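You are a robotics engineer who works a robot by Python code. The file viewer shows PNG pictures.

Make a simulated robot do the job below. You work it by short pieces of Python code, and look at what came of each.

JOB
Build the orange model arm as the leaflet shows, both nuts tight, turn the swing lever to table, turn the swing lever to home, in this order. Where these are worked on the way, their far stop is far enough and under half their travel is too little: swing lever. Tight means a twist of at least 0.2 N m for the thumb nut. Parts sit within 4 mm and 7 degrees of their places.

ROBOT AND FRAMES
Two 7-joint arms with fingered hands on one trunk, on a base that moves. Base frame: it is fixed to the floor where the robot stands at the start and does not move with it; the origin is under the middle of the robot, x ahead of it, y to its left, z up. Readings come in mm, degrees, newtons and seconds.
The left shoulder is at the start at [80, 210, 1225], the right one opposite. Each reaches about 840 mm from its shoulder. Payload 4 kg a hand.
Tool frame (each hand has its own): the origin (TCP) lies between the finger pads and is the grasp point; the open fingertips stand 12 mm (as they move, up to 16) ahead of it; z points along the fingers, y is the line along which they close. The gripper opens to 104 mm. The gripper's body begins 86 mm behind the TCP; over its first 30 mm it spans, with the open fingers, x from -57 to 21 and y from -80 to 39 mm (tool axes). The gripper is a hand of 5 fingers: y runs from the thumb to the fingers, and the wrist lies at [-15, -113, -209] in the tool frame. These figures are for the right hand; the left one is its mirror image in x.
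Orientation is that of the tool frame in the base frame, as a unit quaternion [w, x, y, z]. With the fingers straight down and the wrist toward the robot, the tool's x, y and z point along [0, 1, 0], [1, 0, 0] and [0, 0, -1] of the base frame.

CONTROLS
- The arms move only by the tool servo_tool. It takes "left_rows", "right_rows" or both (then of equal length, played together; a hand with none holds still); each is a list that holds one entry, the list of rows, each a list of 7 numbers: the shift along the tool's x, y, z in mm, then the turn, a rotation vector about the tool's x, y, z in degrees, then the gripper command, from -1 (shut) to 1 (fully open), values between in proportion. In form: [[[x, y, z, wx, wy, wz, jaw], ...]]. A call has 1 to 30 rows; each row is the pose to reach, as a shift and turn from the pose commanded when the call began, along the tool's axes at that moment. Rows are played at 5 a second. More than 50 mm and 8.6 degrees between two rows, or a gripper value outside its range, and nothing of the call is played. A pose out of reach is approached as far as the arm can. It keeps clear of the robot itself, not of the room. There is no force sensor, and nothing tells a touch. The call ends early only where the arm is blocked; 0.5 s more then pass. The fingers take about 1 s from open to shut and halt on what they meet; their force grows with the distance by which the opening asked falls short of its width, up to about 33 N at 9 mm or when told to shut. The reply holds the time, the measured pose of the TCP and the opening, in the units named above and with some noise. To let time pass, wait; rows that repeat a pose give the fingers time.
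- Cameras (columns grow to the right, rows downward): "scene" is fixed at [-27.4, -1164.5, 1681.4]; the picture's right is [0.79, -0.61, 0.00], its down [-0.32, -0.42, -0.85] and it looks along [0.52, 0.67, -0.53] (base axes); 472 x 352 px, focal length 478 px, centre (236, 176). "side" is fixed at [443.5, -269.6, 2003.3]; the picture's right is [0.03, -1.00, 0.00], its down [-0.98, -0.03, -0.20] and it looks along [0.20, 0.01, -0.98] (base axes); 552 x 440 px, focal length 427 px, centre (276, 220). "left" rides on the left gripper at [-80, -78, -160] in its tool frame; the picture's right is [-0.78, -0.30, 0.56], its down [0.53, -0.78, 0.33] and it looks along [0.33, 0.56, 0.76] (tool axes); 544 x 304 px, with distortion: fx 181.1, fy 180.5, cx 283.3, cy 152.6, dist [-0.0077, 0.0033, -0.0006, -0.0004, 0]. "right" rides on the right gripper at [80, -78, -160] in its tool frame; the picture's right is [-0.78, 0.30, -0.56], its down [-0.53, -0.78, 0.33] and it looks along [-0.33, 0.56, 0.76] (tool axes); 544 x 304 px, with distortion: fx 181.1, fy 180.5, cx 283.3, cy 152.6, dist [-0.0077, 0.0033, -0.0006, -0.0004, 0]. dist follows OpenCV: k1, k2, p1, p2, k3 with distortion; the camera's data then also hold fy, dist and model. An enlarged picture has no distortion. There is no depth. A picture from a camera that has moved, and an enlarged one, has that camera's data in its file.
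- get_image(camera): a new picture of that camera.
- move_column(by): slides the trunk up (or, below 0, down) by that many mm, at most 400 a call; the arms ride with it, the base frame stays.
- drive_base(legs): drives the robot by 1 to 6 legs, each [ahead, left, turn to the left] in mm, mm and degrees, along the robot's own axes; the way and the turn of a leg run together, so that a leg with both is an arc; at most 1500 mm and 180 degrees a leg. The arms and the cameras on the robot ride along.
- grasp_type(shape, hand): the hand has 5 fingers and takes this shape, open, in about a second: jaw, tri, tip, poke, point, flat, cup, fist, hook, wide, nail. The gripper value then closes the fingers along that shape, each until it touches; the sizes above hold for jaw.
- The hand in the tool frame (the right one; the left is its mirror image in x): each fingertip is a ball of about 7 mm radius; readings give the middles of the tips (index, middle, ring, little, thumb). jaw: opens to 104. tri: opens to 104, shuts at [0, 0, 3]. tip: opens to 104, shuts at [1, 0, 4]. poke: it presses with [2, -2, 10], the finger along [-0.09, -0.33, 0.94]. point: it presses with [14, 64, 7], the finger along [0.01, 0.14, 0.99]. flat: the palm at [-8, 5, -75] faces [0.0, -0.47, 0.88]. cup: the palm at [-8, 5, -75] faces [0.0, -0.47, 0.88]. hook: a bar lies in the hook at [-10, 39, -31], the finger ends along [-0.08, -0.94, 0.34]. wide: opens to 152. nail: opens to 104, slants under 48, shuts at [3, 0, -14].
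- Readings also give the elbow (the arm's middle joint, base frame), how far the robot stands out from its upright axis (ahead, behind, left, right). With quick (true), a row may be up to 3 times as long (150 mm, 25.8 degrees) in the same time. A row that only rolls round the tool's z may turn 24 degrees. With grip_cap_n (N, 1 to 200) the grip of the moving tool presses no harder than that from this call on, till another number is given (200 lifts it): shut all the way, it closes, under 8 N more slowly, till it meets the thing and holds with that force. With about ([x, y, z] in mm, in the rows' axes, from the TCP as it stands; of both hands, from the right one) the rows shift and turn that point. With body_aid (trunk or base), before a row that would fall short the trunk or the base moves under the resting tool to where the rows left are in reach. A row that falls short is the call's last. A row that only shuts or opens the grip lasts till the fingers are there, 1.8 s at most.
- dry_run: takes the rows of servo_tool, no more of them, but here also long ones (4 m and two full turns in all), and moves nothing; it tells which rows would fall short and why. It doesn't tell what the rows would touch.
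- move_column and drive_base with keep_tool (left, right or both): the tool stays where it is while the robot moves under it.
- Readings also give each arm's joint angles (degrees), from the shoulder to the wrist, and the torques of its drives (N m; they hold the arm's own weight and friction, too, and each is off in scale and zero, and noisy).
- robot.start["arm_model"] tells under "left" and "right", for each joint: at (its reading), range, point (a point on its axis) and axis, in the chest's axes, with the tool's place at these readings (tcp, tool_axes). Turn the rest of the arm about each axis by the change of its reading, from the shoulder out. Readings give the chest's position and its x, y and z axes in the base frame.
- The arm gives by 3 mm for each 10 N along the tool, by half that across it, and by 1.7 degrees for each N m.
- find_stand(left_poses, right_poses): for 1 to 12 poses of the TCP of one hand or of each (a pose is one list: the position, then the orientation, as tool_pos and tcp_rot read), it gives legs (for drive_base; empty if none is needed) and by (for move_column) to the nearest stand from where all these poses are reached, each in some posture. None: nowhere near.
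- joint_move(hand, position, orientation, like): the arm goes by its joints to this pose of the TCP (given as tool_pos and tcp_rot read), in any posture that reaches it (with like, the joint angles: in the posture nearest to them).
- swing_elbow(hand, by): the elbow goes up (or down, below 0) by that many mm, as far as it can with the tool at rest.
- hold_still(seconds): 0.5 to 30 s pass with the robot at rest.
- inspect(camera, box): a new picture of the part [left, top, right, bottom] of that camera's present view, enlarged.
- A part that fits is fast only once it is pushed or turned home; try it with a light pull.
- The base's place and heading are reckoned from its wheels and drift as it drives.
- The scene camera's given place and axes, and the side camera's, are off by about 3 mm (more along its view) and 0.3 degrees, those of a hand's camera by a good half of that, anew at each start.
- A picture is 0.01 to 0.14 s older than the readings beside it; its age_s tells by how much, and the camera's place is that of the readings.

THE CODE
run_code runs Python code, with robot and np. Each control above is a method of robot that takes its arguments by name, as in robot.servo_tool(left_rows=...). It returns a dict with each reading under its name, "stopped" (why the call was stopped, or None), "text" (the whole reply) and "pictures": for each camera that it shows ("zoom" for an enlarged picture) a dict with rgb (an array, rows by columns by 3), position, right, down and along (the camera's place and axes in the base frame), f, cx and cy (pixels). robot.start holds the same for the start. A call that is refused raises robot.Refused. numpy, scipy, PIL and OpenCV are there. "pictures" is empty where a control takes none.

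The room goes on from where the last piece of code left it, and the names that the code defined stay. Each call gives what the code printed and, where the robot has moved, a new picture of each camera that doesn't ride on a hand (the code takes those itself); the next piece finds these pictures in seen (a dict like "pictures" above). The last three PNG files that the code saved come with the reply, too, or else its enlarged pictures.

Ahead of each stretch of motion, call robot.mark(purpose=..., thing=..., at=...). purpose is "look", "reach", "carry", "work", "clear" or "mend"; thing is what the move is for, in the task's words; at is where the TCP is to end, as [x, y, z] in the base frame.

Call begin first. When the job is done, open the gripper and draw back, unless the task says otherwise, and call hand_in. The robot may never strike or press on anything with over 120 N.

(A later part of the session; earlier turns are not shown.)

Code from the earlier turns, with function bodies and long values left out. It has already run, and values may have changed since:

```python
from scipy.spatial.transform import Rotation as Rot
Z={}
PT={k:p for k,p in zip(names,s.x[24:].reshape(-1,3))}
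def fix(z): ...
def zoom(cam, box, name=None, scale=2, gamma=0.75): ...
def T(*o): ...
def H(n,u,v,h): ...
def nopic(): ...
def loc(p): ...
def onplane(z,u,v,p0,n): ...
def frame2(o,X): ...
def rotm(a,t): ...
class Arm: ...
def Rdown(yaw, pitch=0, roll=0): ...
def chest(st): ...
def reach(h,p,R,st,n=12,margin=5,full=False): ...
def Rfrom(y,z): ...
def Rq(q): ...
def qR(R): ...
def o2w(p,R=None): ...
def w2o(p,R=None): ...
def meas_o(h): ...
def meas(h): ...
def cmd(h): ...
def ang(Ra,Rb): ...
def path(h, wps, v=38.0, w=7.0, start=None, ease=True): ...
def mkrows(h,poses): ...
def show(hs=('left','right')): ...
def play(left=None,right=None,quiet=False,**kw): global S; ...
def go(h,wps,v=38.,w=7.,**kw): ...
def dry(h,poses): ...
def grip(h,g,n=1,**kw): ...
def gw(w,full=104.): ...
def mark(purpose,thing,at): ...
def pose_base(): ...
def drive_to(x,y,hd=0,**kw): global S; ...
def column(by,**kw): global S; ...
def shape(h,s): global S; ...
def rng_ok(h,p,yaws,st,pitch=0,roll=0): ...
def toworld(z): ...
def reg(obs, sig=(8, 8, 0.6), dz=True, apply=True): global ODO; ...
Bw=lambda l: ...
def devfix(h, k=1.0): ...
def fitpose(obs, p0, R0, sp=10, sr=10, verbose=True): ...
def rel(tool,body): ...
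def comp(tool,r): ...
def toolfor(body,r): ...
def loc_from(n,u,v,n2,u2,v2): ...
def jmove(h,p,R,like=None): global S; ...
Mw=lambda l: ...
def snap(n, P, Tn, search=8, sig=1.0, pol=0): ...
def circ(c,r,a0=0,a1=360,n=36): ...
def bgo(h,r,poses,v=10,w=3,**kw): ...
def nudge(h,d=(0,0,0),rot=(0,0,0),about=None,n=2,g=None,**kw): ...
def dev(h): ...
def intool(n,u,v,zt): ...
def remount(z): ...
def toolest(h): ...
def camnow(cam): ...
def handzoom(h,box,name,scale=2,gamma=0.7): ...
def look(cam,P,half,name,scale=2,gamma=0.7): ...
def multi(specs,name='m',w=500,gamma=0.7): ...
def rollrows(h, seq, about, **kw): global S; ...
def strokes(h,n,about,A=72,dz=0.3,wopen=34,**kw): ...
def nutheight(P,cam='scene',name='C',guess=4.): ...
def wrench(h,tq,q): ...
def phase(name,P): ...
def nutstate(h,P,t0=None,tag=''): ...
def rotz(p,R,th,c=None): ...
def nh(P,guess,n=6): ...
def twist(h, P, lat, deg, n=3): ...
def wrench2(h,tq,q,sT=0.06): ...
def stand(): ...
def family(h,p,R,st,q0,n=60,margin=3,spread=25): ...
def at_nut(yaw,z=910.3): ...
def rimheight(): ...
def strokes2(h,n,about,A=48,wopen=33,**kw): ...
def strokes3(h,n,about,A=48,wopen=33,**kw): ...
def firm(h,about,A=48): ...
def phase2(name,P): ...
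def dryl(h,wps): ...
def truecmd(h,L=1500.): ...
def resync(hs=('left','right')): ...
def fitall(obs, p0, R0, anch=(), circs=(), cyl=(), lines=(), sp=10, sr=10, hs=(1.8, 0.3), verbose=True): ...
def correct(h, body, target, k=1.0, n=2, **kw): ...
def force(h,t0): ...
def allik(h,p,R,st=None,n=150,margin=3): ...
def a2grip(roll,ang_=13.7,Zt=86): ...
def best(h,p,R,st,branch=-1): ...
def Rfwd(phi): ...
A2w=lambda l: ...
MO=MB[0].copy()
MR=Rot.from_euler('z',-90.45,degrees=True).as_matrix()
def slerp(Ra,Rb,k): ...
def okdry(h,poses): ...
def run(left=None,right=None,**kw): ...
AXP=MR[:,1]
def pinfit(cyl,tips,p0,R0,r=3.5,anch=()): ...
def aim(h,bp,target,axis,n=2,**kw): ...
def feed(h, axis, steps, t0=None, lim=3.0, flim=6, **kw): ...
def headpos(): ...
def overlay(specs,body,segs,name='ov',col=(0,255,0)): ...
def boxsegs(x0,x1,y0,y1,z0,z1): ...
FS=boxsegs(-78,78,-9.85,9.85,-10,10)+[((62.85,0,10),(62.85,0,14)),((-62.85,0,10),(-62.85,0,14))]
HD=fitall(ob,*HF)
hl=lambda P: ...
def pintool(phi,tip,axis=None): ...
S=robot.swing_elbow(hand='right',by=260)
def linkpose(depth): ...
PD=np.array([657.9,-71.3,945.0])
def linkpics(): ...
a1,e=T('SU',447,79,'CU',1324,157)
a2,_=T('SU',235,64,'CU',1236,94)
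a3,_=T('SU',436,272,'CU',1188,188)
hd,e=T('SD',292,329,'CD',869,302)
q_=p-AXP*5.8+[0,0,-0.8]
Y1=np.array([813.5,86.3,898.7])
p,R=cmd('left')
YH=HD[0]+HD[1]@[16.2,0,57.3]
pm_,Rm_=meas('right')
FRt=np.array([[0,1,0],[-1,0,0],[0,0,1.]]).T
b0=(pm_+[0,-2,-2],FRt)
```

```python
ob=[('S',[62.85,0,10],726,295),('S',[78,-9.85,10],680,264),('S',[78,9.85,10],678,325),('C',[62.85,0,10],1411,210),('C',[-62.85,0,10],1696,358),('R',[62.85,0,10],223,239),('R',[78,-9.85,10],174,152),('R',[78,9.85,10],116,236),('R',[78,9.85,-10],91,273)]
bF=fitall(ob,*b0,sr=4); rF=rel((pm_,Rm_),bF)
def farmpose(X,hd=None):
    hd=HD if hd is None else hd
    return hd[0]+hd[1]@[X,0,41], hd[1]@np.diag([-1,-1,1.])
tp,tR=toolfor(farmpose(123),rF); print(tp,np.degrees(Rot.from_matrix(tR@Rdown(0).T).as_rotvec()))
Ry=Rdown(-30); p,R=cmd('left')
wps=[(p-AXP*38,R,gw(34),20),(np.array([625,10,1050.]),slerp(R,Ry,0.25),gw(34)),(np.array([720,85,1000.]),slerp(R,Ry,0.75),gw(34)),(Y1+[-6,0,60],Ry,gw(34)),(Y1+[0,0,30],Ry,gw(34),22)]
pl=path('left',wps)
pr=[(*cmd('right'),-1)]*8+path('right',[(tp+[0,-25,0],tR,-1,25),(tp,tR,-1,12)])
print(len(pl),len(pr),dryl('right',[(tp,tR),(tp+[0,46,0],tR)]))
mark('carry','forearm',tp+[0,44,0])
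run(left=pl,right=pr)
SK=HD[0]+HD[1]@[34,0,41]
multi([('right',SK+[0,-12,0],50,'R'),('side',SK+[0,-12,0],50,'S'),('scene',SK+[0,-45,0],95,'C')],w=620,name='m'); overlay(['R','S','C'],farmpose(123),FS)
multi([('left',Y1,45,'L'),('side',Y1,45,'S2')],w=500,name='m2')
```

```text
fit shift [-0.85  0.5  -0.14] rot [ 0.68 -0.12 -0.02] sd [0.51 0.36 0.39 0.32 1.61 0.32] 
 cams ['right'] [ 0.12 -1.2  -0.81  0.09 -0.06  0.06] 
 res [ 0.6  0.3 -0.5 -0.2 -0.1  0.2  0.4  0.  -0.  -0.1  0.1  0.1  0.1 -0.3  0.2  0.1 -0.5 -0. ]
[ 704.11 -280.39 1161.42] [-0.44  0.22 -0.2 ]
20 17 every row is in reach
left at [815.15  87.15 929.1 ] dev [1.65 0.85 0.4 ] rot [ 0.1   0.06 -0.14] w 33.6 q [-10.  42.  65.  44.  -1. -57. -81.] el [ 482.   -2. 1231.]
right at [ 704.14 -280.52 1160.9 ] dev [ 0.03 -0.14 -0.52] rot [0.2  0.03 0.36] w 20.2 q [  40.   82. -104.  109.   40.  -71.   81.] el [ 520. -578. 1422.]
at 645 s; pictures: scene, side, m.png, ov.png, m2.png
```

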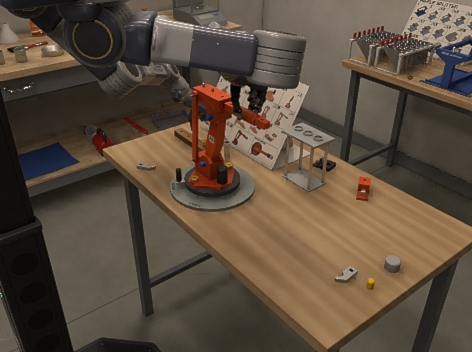

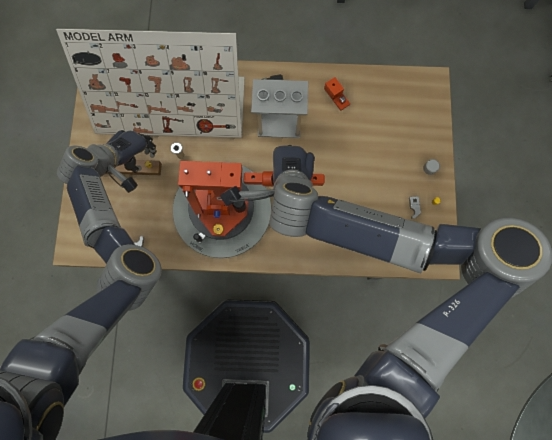

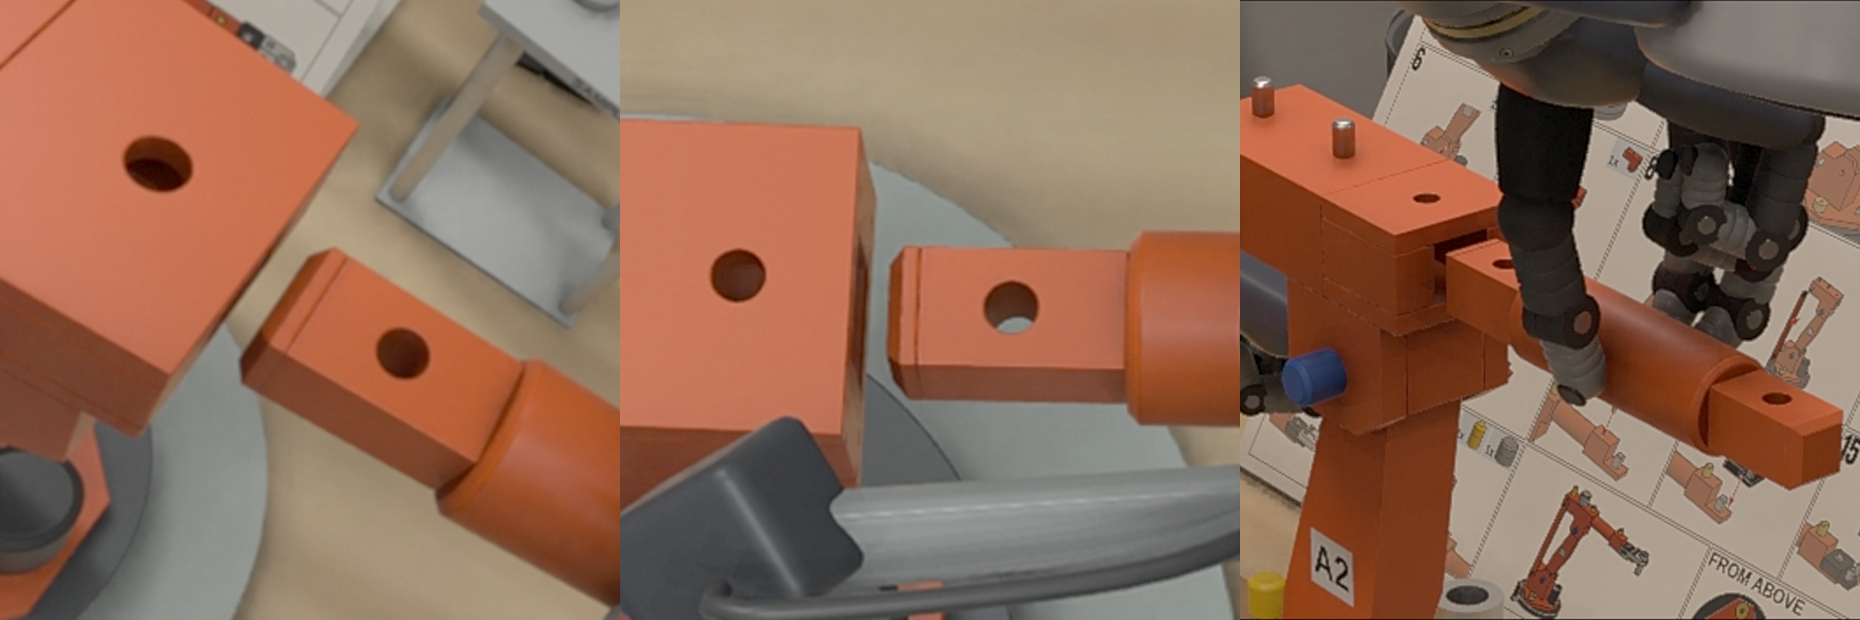

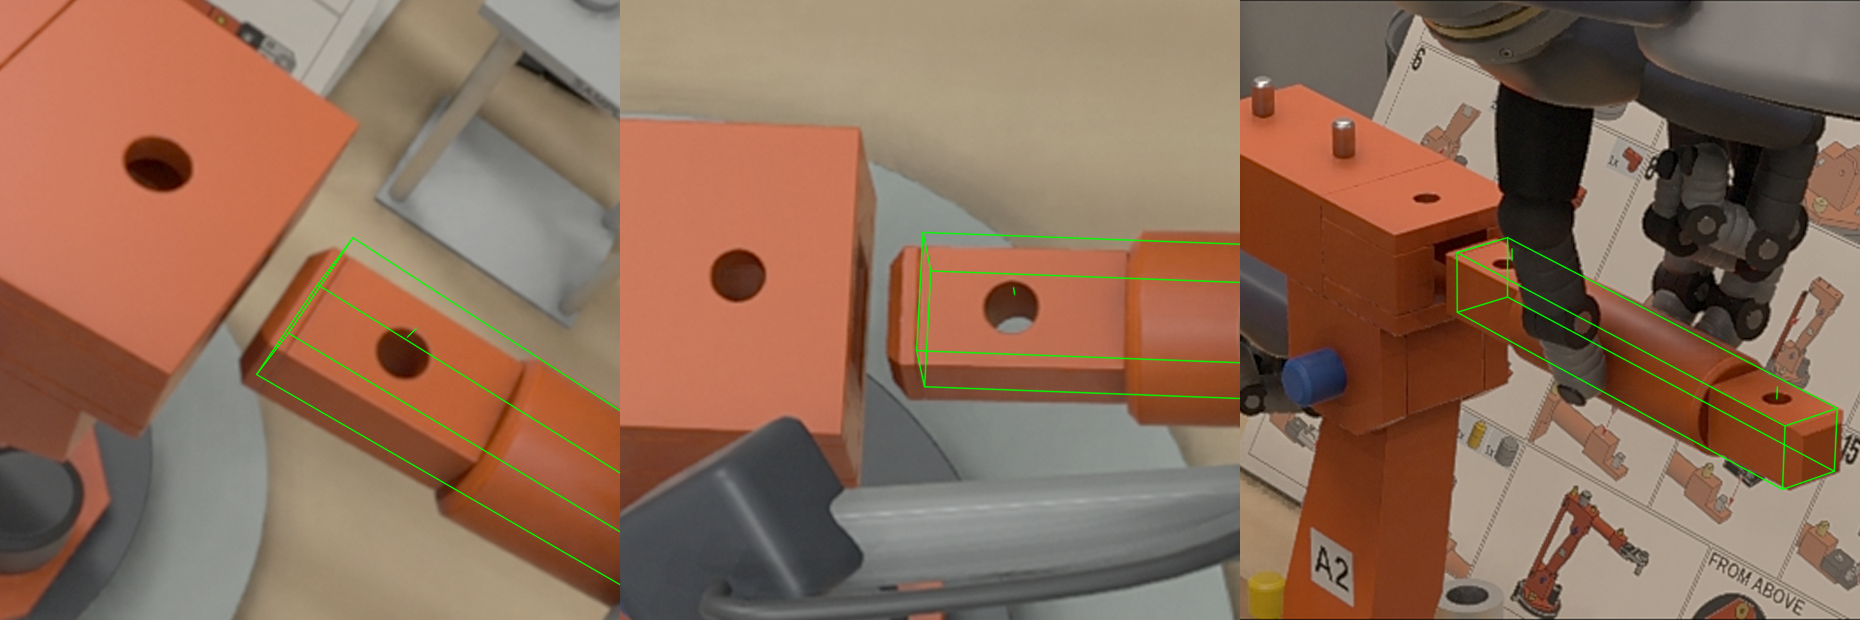

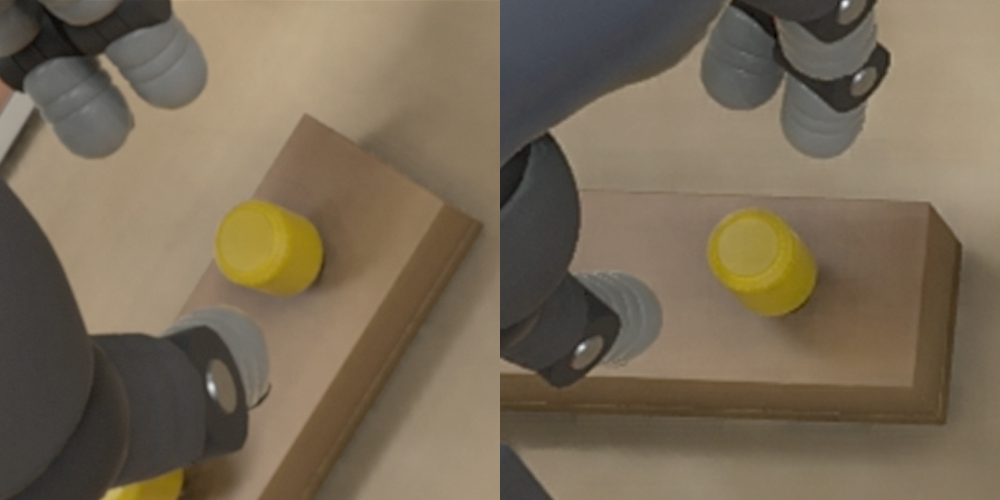

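```python
ob=[('S',[34,25,57.3],859,128),('S',[34,-25,57.3],840,435),('S',[16.2,0,57.3],738,275),('C',[34,-25,57.3],1394,235),('C',[34,-25,24],1397,334),('C',[16.2,0,57.3],1427,198),('C',[-74.9,0,68.1],1262,80),('C',[-29.1,0,68.1],1343,124),('C',[-90,25,57.3],1302,86),
    ('R',[34,25,57.3],358,125),('R',[34,-25,57.3],168,374),('R',[34,-25,24],137,437),('R',[16.2,0,57.3],158,164)]
HD2=fitall(ob,*HD,sr=2); print(HD2[0],np.degrees(Rot.from_matrix(HD2[1]@MR.T).as_rotvec()))
hw=lambda l,hd=None:(HD2 if hd is None else hd)[0]+(HD2 if hd is None else hd)[1]@np.array(l,float)
an=[('R',hw(l),u,v) for n,l,u,v in ob if n=='R']
obF=[('S',[62.85,0,10],1011,307),('S',[78,-9.85,10],921,246),('S',[78,9.85,10],916,365),('S',[78,9.85,-10],921,399),('C',[62.85,0,10],1504,264),('C',[-62.85,0,10],1777,398),('R',[62.85,0,10],403,353),('R',[78,-9.85,10],350,258),('R',[78,9.85,10],288,348)]
bF=fitall(obF,*farmpose(123),anch=an,sr=4)
tg=farmpose(123,HD2); print('err at tip',HD2[1].T@(bF[0]+bF[1]@[78,0,0]-tg[0]-tg[1]@[78,0,0]),'rot',np.degrees(Rot.from_matrix(bF[1]@tg[1].T).as_rotvec()))
print('Y1 by hand cam',H('L',250,243,898.7),'side',H('S2',748,247,898.7))
```

```text
fit shift [ 0.26 -0.86 -0.02] rot [-0.51 -0.69 -0.57] sd [0.56 0.43 0.27 0.34 0.54 0.2 ] 
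 cams ['right'] [-0.45 -0.96 -0.34  0.06 -0.09 -0.03] 
 res [ 0.1  0.3 -0.1 -0.3 -0.1  0.1  0.1 -0.1  0.1  0.  -0.2 -0.   0.4  1.1 -0.  -0.1 -0.1 -0.5 -0.  -0.   0.2 -0.1 -0.1  0.1 -0.1  0. ]
[ 704.13 -159.7  1118.45] [-0.42 -0.44 -0.5 ]
fit shift [-0.79  0.29 -0.27] rot [-0.31 -0.02  0.93] sd [0.42 0.22 0.37 0.31 1.52 0.27] 
 cams ['right'] [-0.5  -0.87 -0.48  0.09 -0.08 -0.04] 
 res [ 0.2 -0.  -0.2 -0.  -0.1 -0.1  0.5  0.2  0.8 -0.2 -0.1  0.1  0.2  0.  -0.3 -0.6 -0.4  0.6  0.  -0.   0.3 -0.2  0.   0.1 -0.   0. ]
err at tip [-0.77 -1.39 -1.05] rot [0.19 0.67 1.5 ]
Y1 by hand cam [814.25  85.29 898.7 ] side [814.05  86.71 898.7 ]
at 645 s; pictures: none, as the robot has not moved
```

```python
def farmpose(X,hd=None):
    hd=HD2 if hd is None else hd
    return hd[0]+hd[1]@[X,0,40.5], hd[1]@np.diag([-1,-1,1.])
correct('right',bF,farmpose(117.5),n=3)
gpY=np.array([814.3,85.8,898.7-1.3])
mark('reach','yellow pin',gpY)
run(left=path('left',[(gpY-[0.8,0.4,0],Ry,gw(28),12)]),grip_cap_n=16); grip('left',-1,grip_cap_n=16); print(S['left_fingertips'])
multi([('right',SK+[0,-12,0],50,'R'),('side',SK+[0,-12,0],50,'S'),('scene',SK+[0,-45,0],95,'C')],w=620,name='m'); overlay(['R','S','C'],farmpose(117.5),FS)
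multi([('left',Y1,45,'L'),('side',Y1,45,'S2')],w=500,name='m2')
```

```text
right at [ 704.32 -274.52 1162.8 ] dev [0.79 1.18 0.59] rot [-0.19  0.13  0.08] w 20.2 q [  38.   81. -104.  109.   39.  -74.   84.] el [ 528. -572. 1418.]
left at [813.34  86.57 898.1 ] dev [-0.16  1.17  0.7 ] rot [ 0.1   0.06 -0.14] w 30.4 q [ -5.  42.  64.  35.   0. -51. -84.] el [ 489.    9. 1232.]
left at [813.34  86.37 898.1 ] dev [-0.16  0.97  0.7 ] rot [ 0.1   0.06 -0.14] w 7.8 q [ -5.  42.  64.  35.   0. -51. -84.] el [ 489.    9. 1232.]
[[-8.1, 5.5, 4.3], [8.2, 12.2, 4.0], [25.1, -7.2, -54.6], [36.5, -8.7, -61.6], [0.4, -13.1, 2.8]]
at 649 s; pictures: scene, side, m.png, ov.png, m2.png
```

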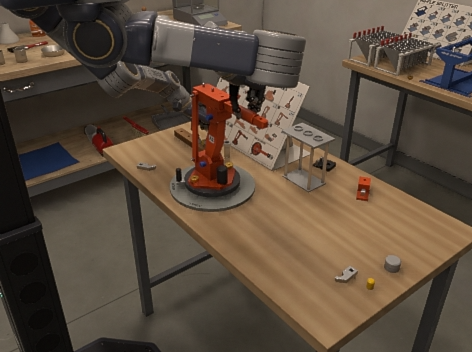

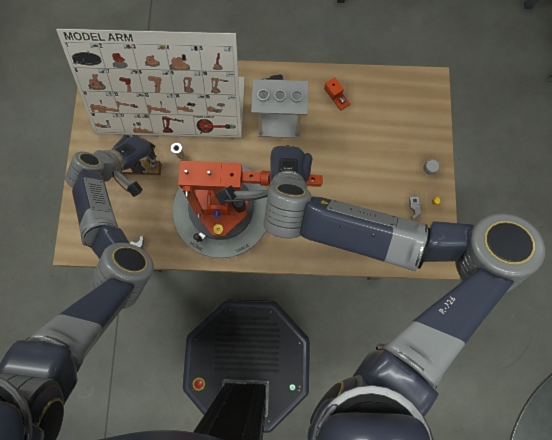

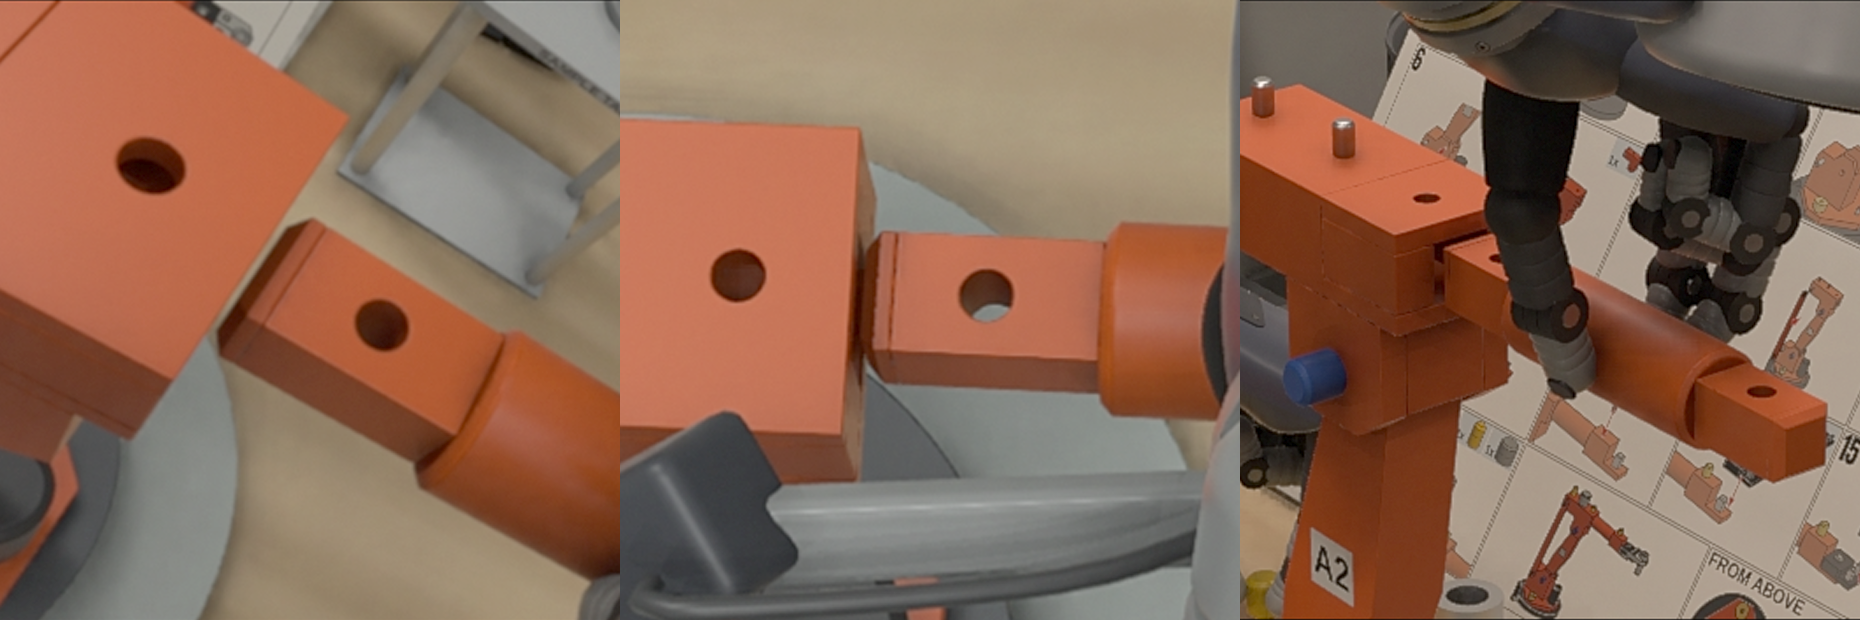

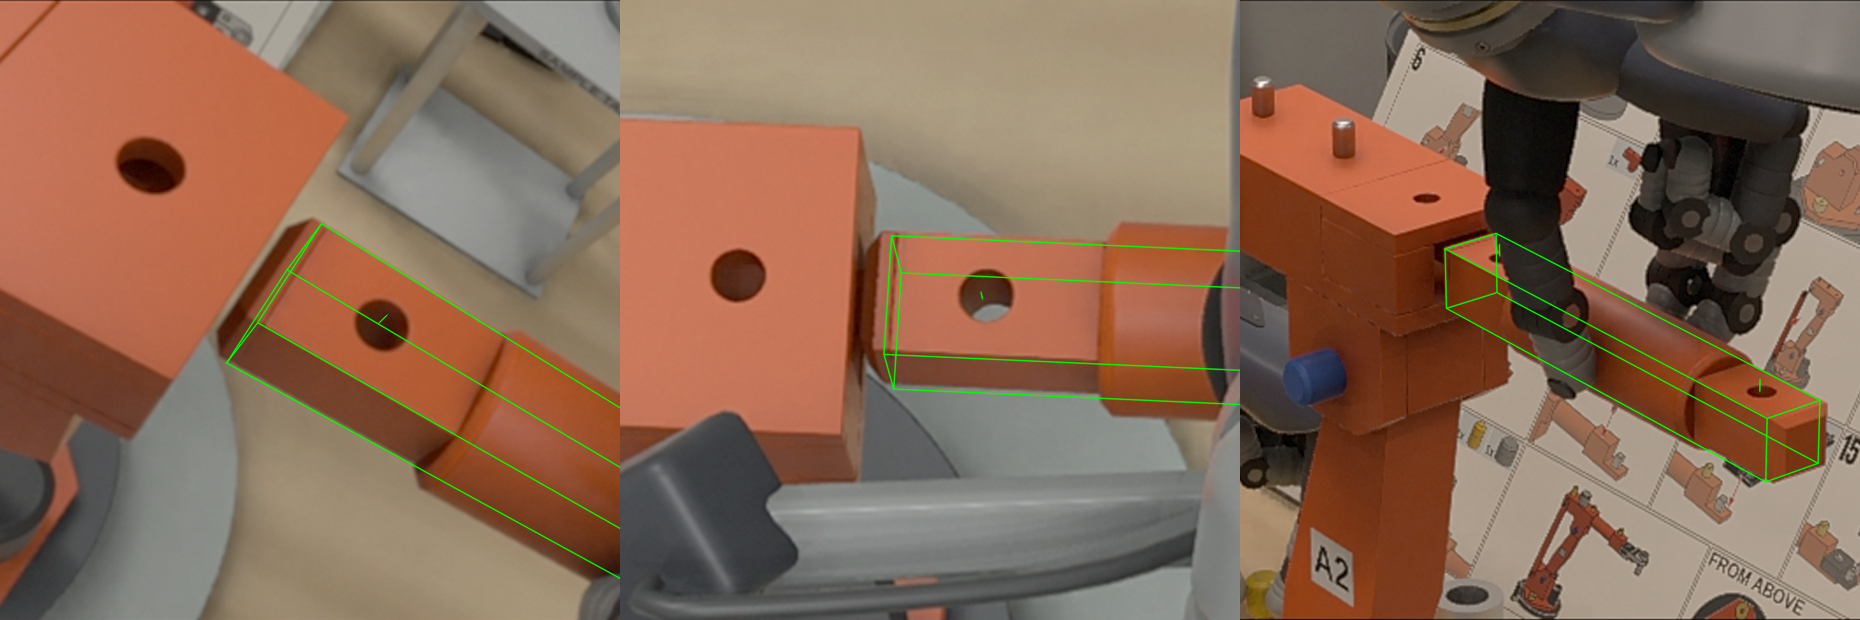

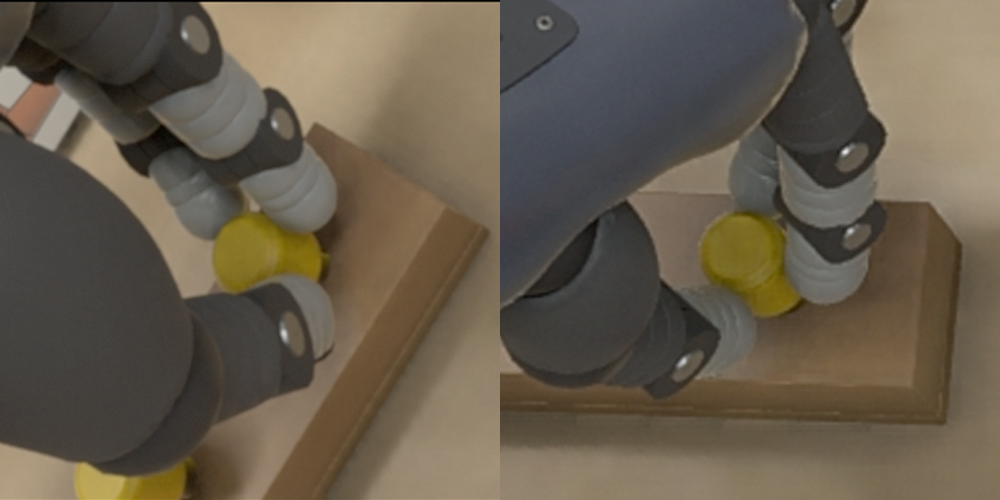

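```python
mark('work','forearm',cmd('right')[0]+[0,39,0])
AXF=-HD2[1][:,0]; print(AXF)
t0=np.array(S['right_joint torques'])
ok=feed('right',AXF,[8,13,14],lim=3,flim=5); print(ok,force('right',t0))
multi([('right',SK+[0,-12,0],50,'R'),('side',SK+[0,-12,0],50,'S'),('scene',SK+[0,-45,0],95,'C')],w=620,name='m')
```

```text
[ 0.02  1.   -0.01]
fed 8 dev [0.06 1.09 0.14] force [-0.4  -0.39  0.73]
fed 13 dev [-0.49 -0.5   0.64] force [-0.5  -0.22 -0.07]
fed 14 dev [-0.72  0.2   1.04] force [0.15 0.82 0.1 ]
True [-0.71  0.21  0.76]
at 653 s; pictures: scene, side, m.png
```

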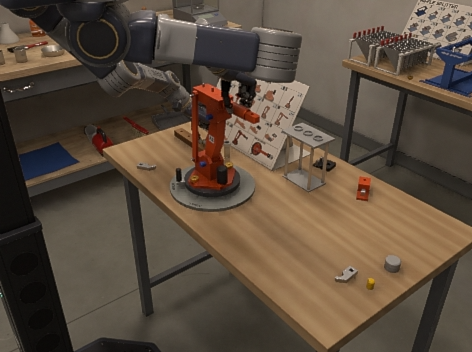

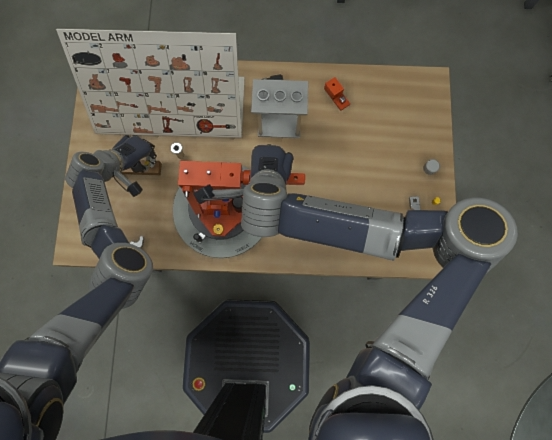

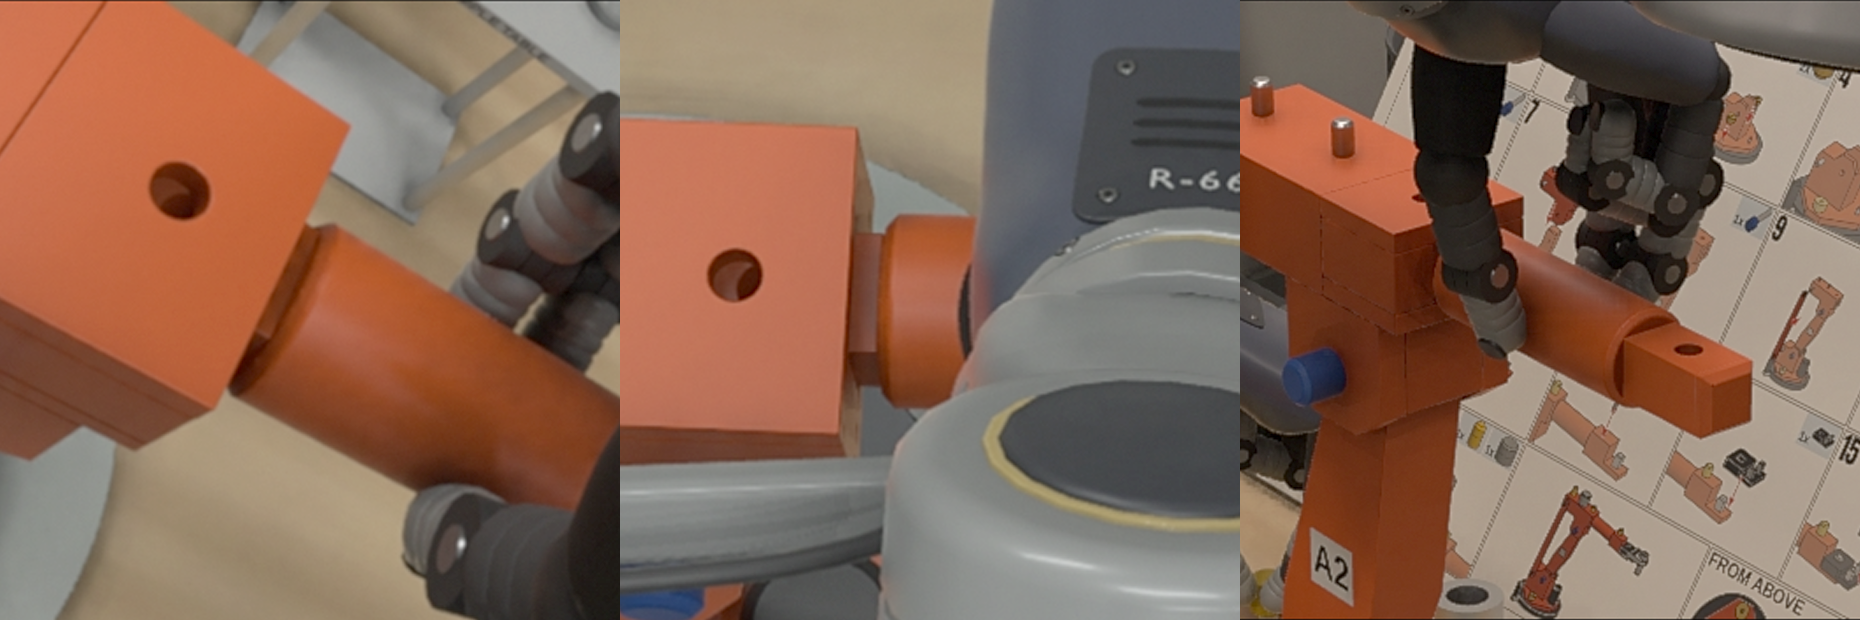

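```python
t0=np.array(S['right_joint torques'])
nudge('right',AXF*8,n=3,quiet=True); print(dev('right'),force('right',t0))
multi([('right',SK+[0,5,10],35,'R'),('side',SK+[0,5,10],35,'S'),('scene',SK+[0,-45,0],95,'C')],w=620,name='m')
```

```text
[ 1.25 -0.93  1.8 ] [ 0.68  1.26 -0.68]
at 654 s; pictures: scene, side, m.png
```

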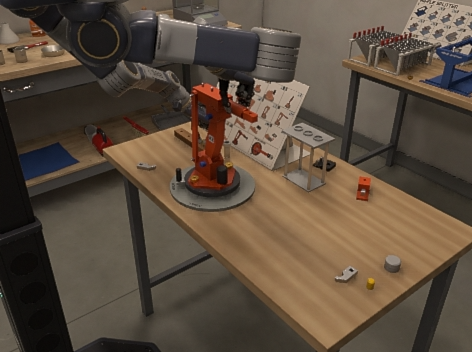

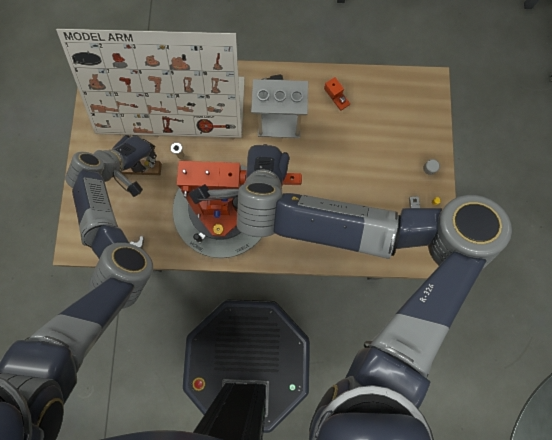

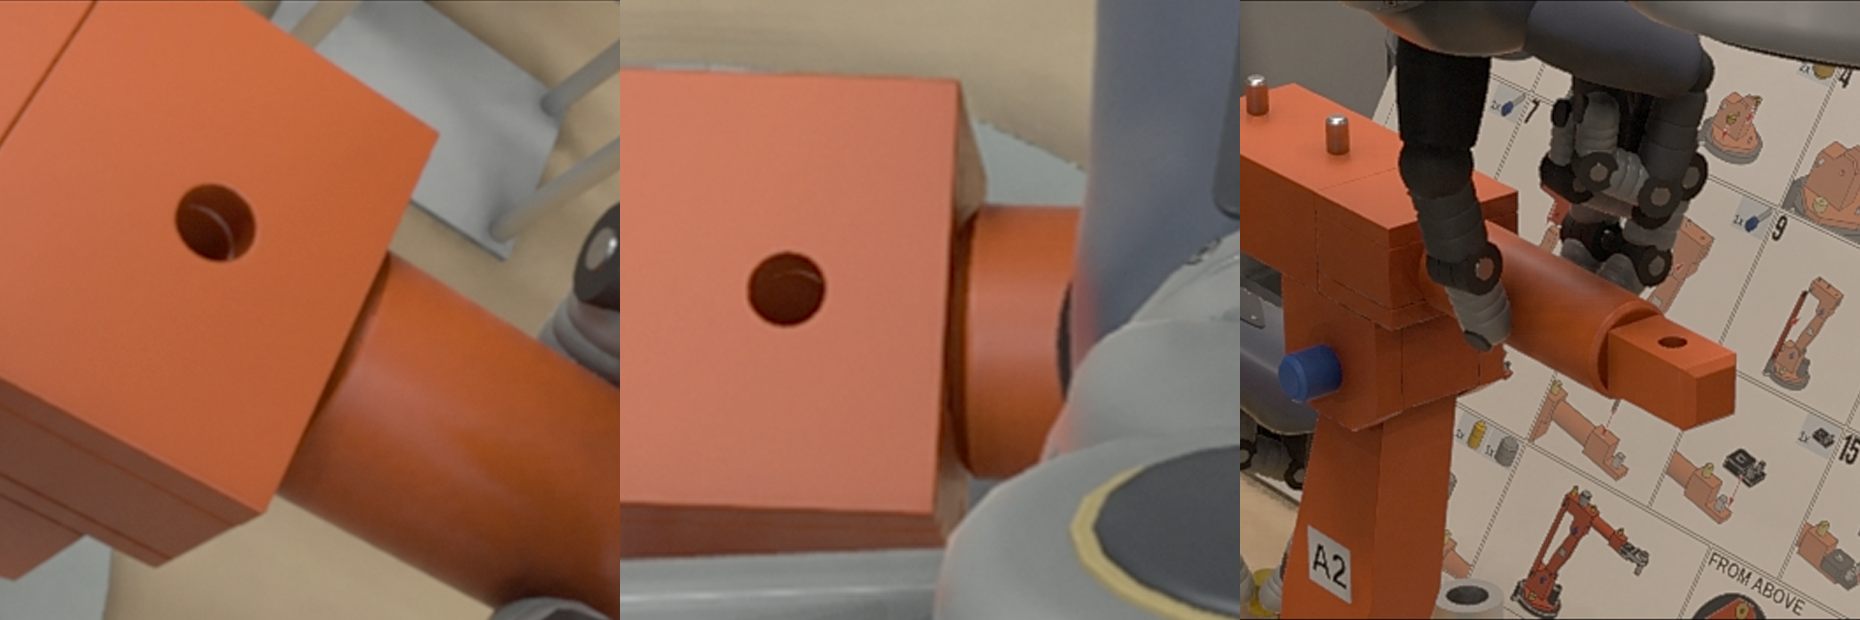

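```python
nudge('right',AXF*2.5,n=2,quiet=True); print(dev('right'),force('right',t0))
p,R=cmd('right'); mark('clear','forearm',p+[0,-40,60])
q_=p-AXF*2
play(right=[(q_,R,-1),(q_,R,gw(34)),(q_,R,gw(46)),(q_,R,gw(46))])
multi([('right',SK+[0,5,10],35,'R'),('side',SK+[0,5,10],35,'S'),('scene',SK+[0,-45,0],95,'C')],w=620,name='m')
WC=np.array([1065,-425,870.])
multi([('side',WC,60,'S2'),('scene',WC,60,'C2')],w=700,name='m2')
```

```text
[ 0.92 -2.62  0.52] [ 1.01  4.86 -1.62]
right at [ 703.95 -230.41 1162.2 ] dev [-0.31  1.79  0.3 ] rot [-0.19  0.29  0.08] w 44.9 q [  29.   80. -102.  106.   39.  -78.   87.] el [ 550. -533. 1412.]
at 657 s; pictures: scene, side, m.png, m2.png
```

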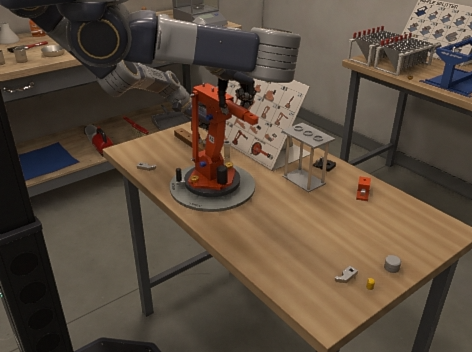

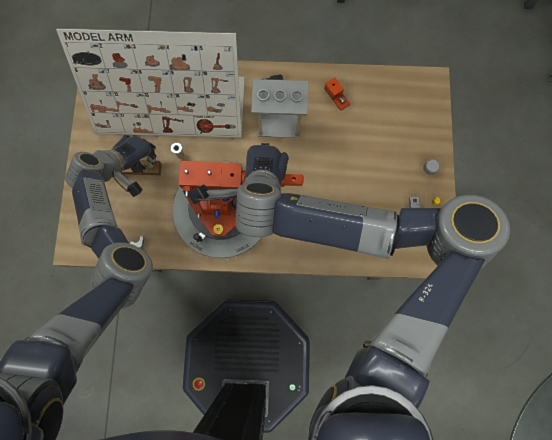

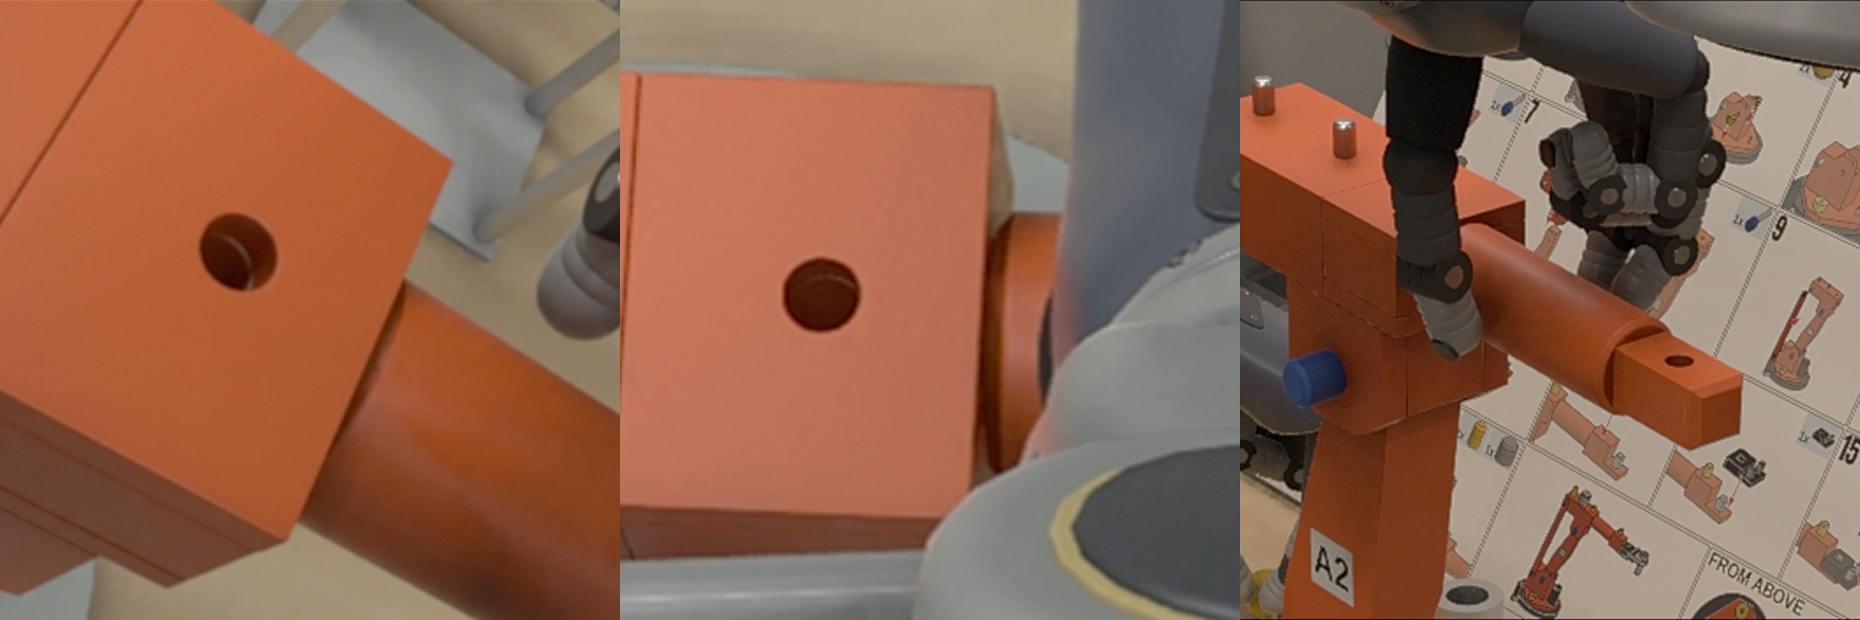

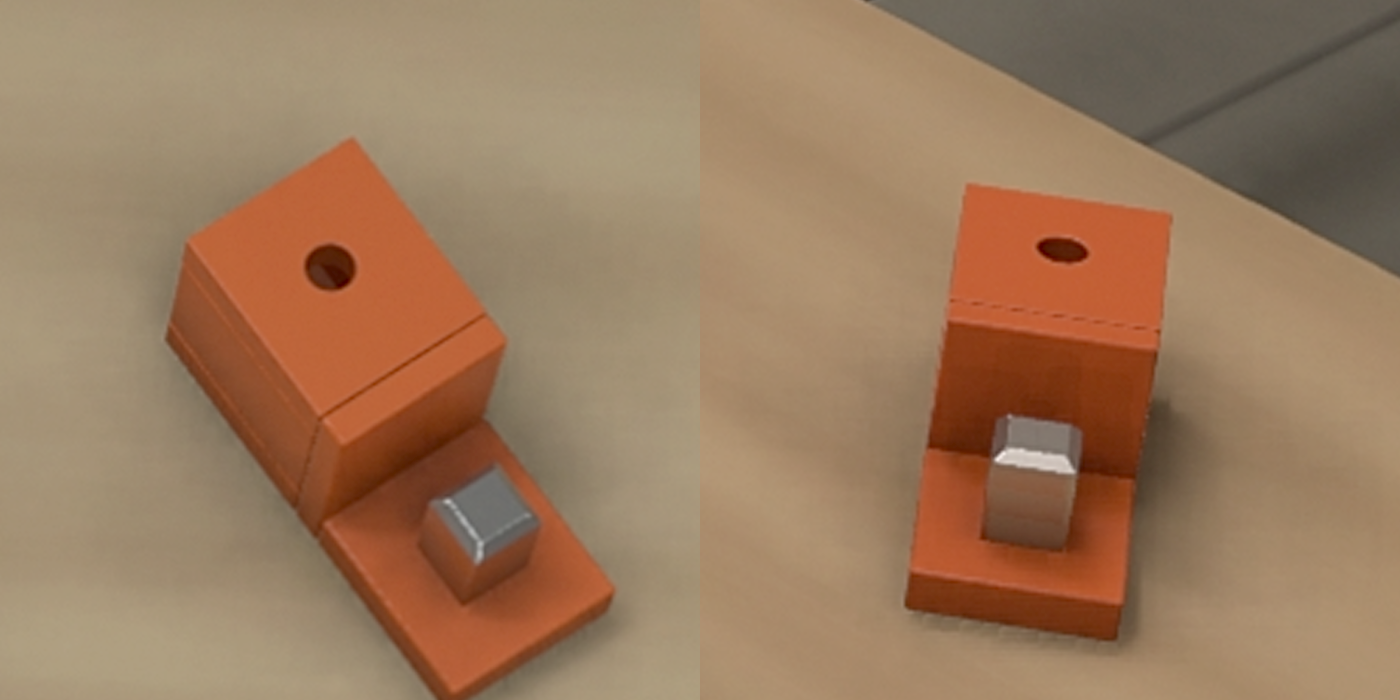

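```python
for nm_,o_ in dict(hole=('S2',330,266,'C2',1062,250),rl=('S2',188,245,'C2',966,184),rr=('S2',353,138,'C2',1172,215),fl=('S2',339,445,'C2',947,321),fr=('S2',505,341,'C2',1156,349),peg=('S2',490,509,'C2',1038,434),tl=('S2',453,695,'C2',911,571),tr=('S2',614,590,'C2',1121,603),rootl=('S2',326,524,'C2',928,449),rootr=('S2',485,418,'C2',1135,479)).items():
    x_,e_=T(*o_); PT['w_'+nm_]=x_; print(nm_,x_,e_)
GC=np.array([1084.6,-250,865.])
multi([('side',GC,60,'S3'),('scene',GC,60,'C3')],w=700,name='m')
multi([('side',[980,-270,950],150,'S4'),('scene',[980,-270,950],150,'C4')],w=800,name='m2')
print([k for k in S if 'text' not in k]); print(S['text'][-900:])
```

```text
hole [1072.08 -419.41  884.84] [0.2, 0.2]
rl [1075.38 -395.46  885.03] [0.11, 0.11]
rr [1096.39 -423.4   884.45] [0.02, 0.02]
fl [1039.7  -421.22  884.03] [0.11, 0.11]
fr [1059.44 -449.22  884.76] [0.02, 0.02]
peg [1032.09 -447.73  877.96] [0.0, 0.0]
tl [1007.43 -444.43  858.79] [0.07, 0.07]
tr [1027.72 -472.06  858.76] [0.0, 0.0]
rootl [1038.2  -422.47  859.23] [0.04, 0.04]
rootr [1059.04 -449.89  858.97] [0.04, 0.04]
['stopped', 't', 'left_tool_pos', 'left_tcp_rot', 'left_gripper_width', 'left_shape', 'left_fingertips', 'left_joint angles', 'left_joint torques', 'left_elbow', 'right_tool_pos', 'right_tcp_rot', 'right_gripper_width', 'right_shape', 'right_fingertips', 'right_joint angles', 'right_joint torques', 'right_elbow', "right joints allow a turn about the tool's z of", 'trunk travel left (down, up)', 'robot x, y, heading', 'stands out', 'chest position', 'chest axes', 'pictures']
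left_joint angles: [-5.0, 41.6, 64.4, 34.3, 0.0, -50.4, -84.0]
left_joint torques: [-0.55, 13.28, -2.13, 4.83, 0.98, 0.16, -0.06]
left_elbow: [488.7, 11.0, 1233.3]
right_tool_pos: [706.2, -225.3, 1162.2]
right_tcp_rot: [0.006, 0.712, 0.702, -0.004]
right_gripper_width: 44.9
right_shape: tri
right_fingertips: [[7.6, 29.4, 3.8], [-9.3, 29.8, 4.1], [-24.3, -7.7, -56.8], [-37.8, -7.7, -61.3], [-1.2, -30.3, 3.4]]
right_joint angles: [28.6, 79.5, -101.9, 105.5, 38.6, -78.1, 87.1]
right_joint torques: [0.79, 12.38, 5.05, 1.6, -0.71, -0.07, -0.04]
right_elbow: [550.0, -533.2, 1412.0]
right joints allow a turn about the tool's z of: [110.0, -50.0]
trunk travel left (down, up): [-836.0, 4.0]
robot x, y, heading: [220.1, -164.9, 0.7]
stands out: [648.0, 270.0, 379.0, 432.0]
chest position: [222.3, -166.7, 1462.7]
chest axes: [[0.9999, 0.0101, -0.0029], [-0.0101, 0.9999, 0.0001], [0.0029, 0.0, 1.0]]
at 657 s; pictures: m.png, m2.png
```

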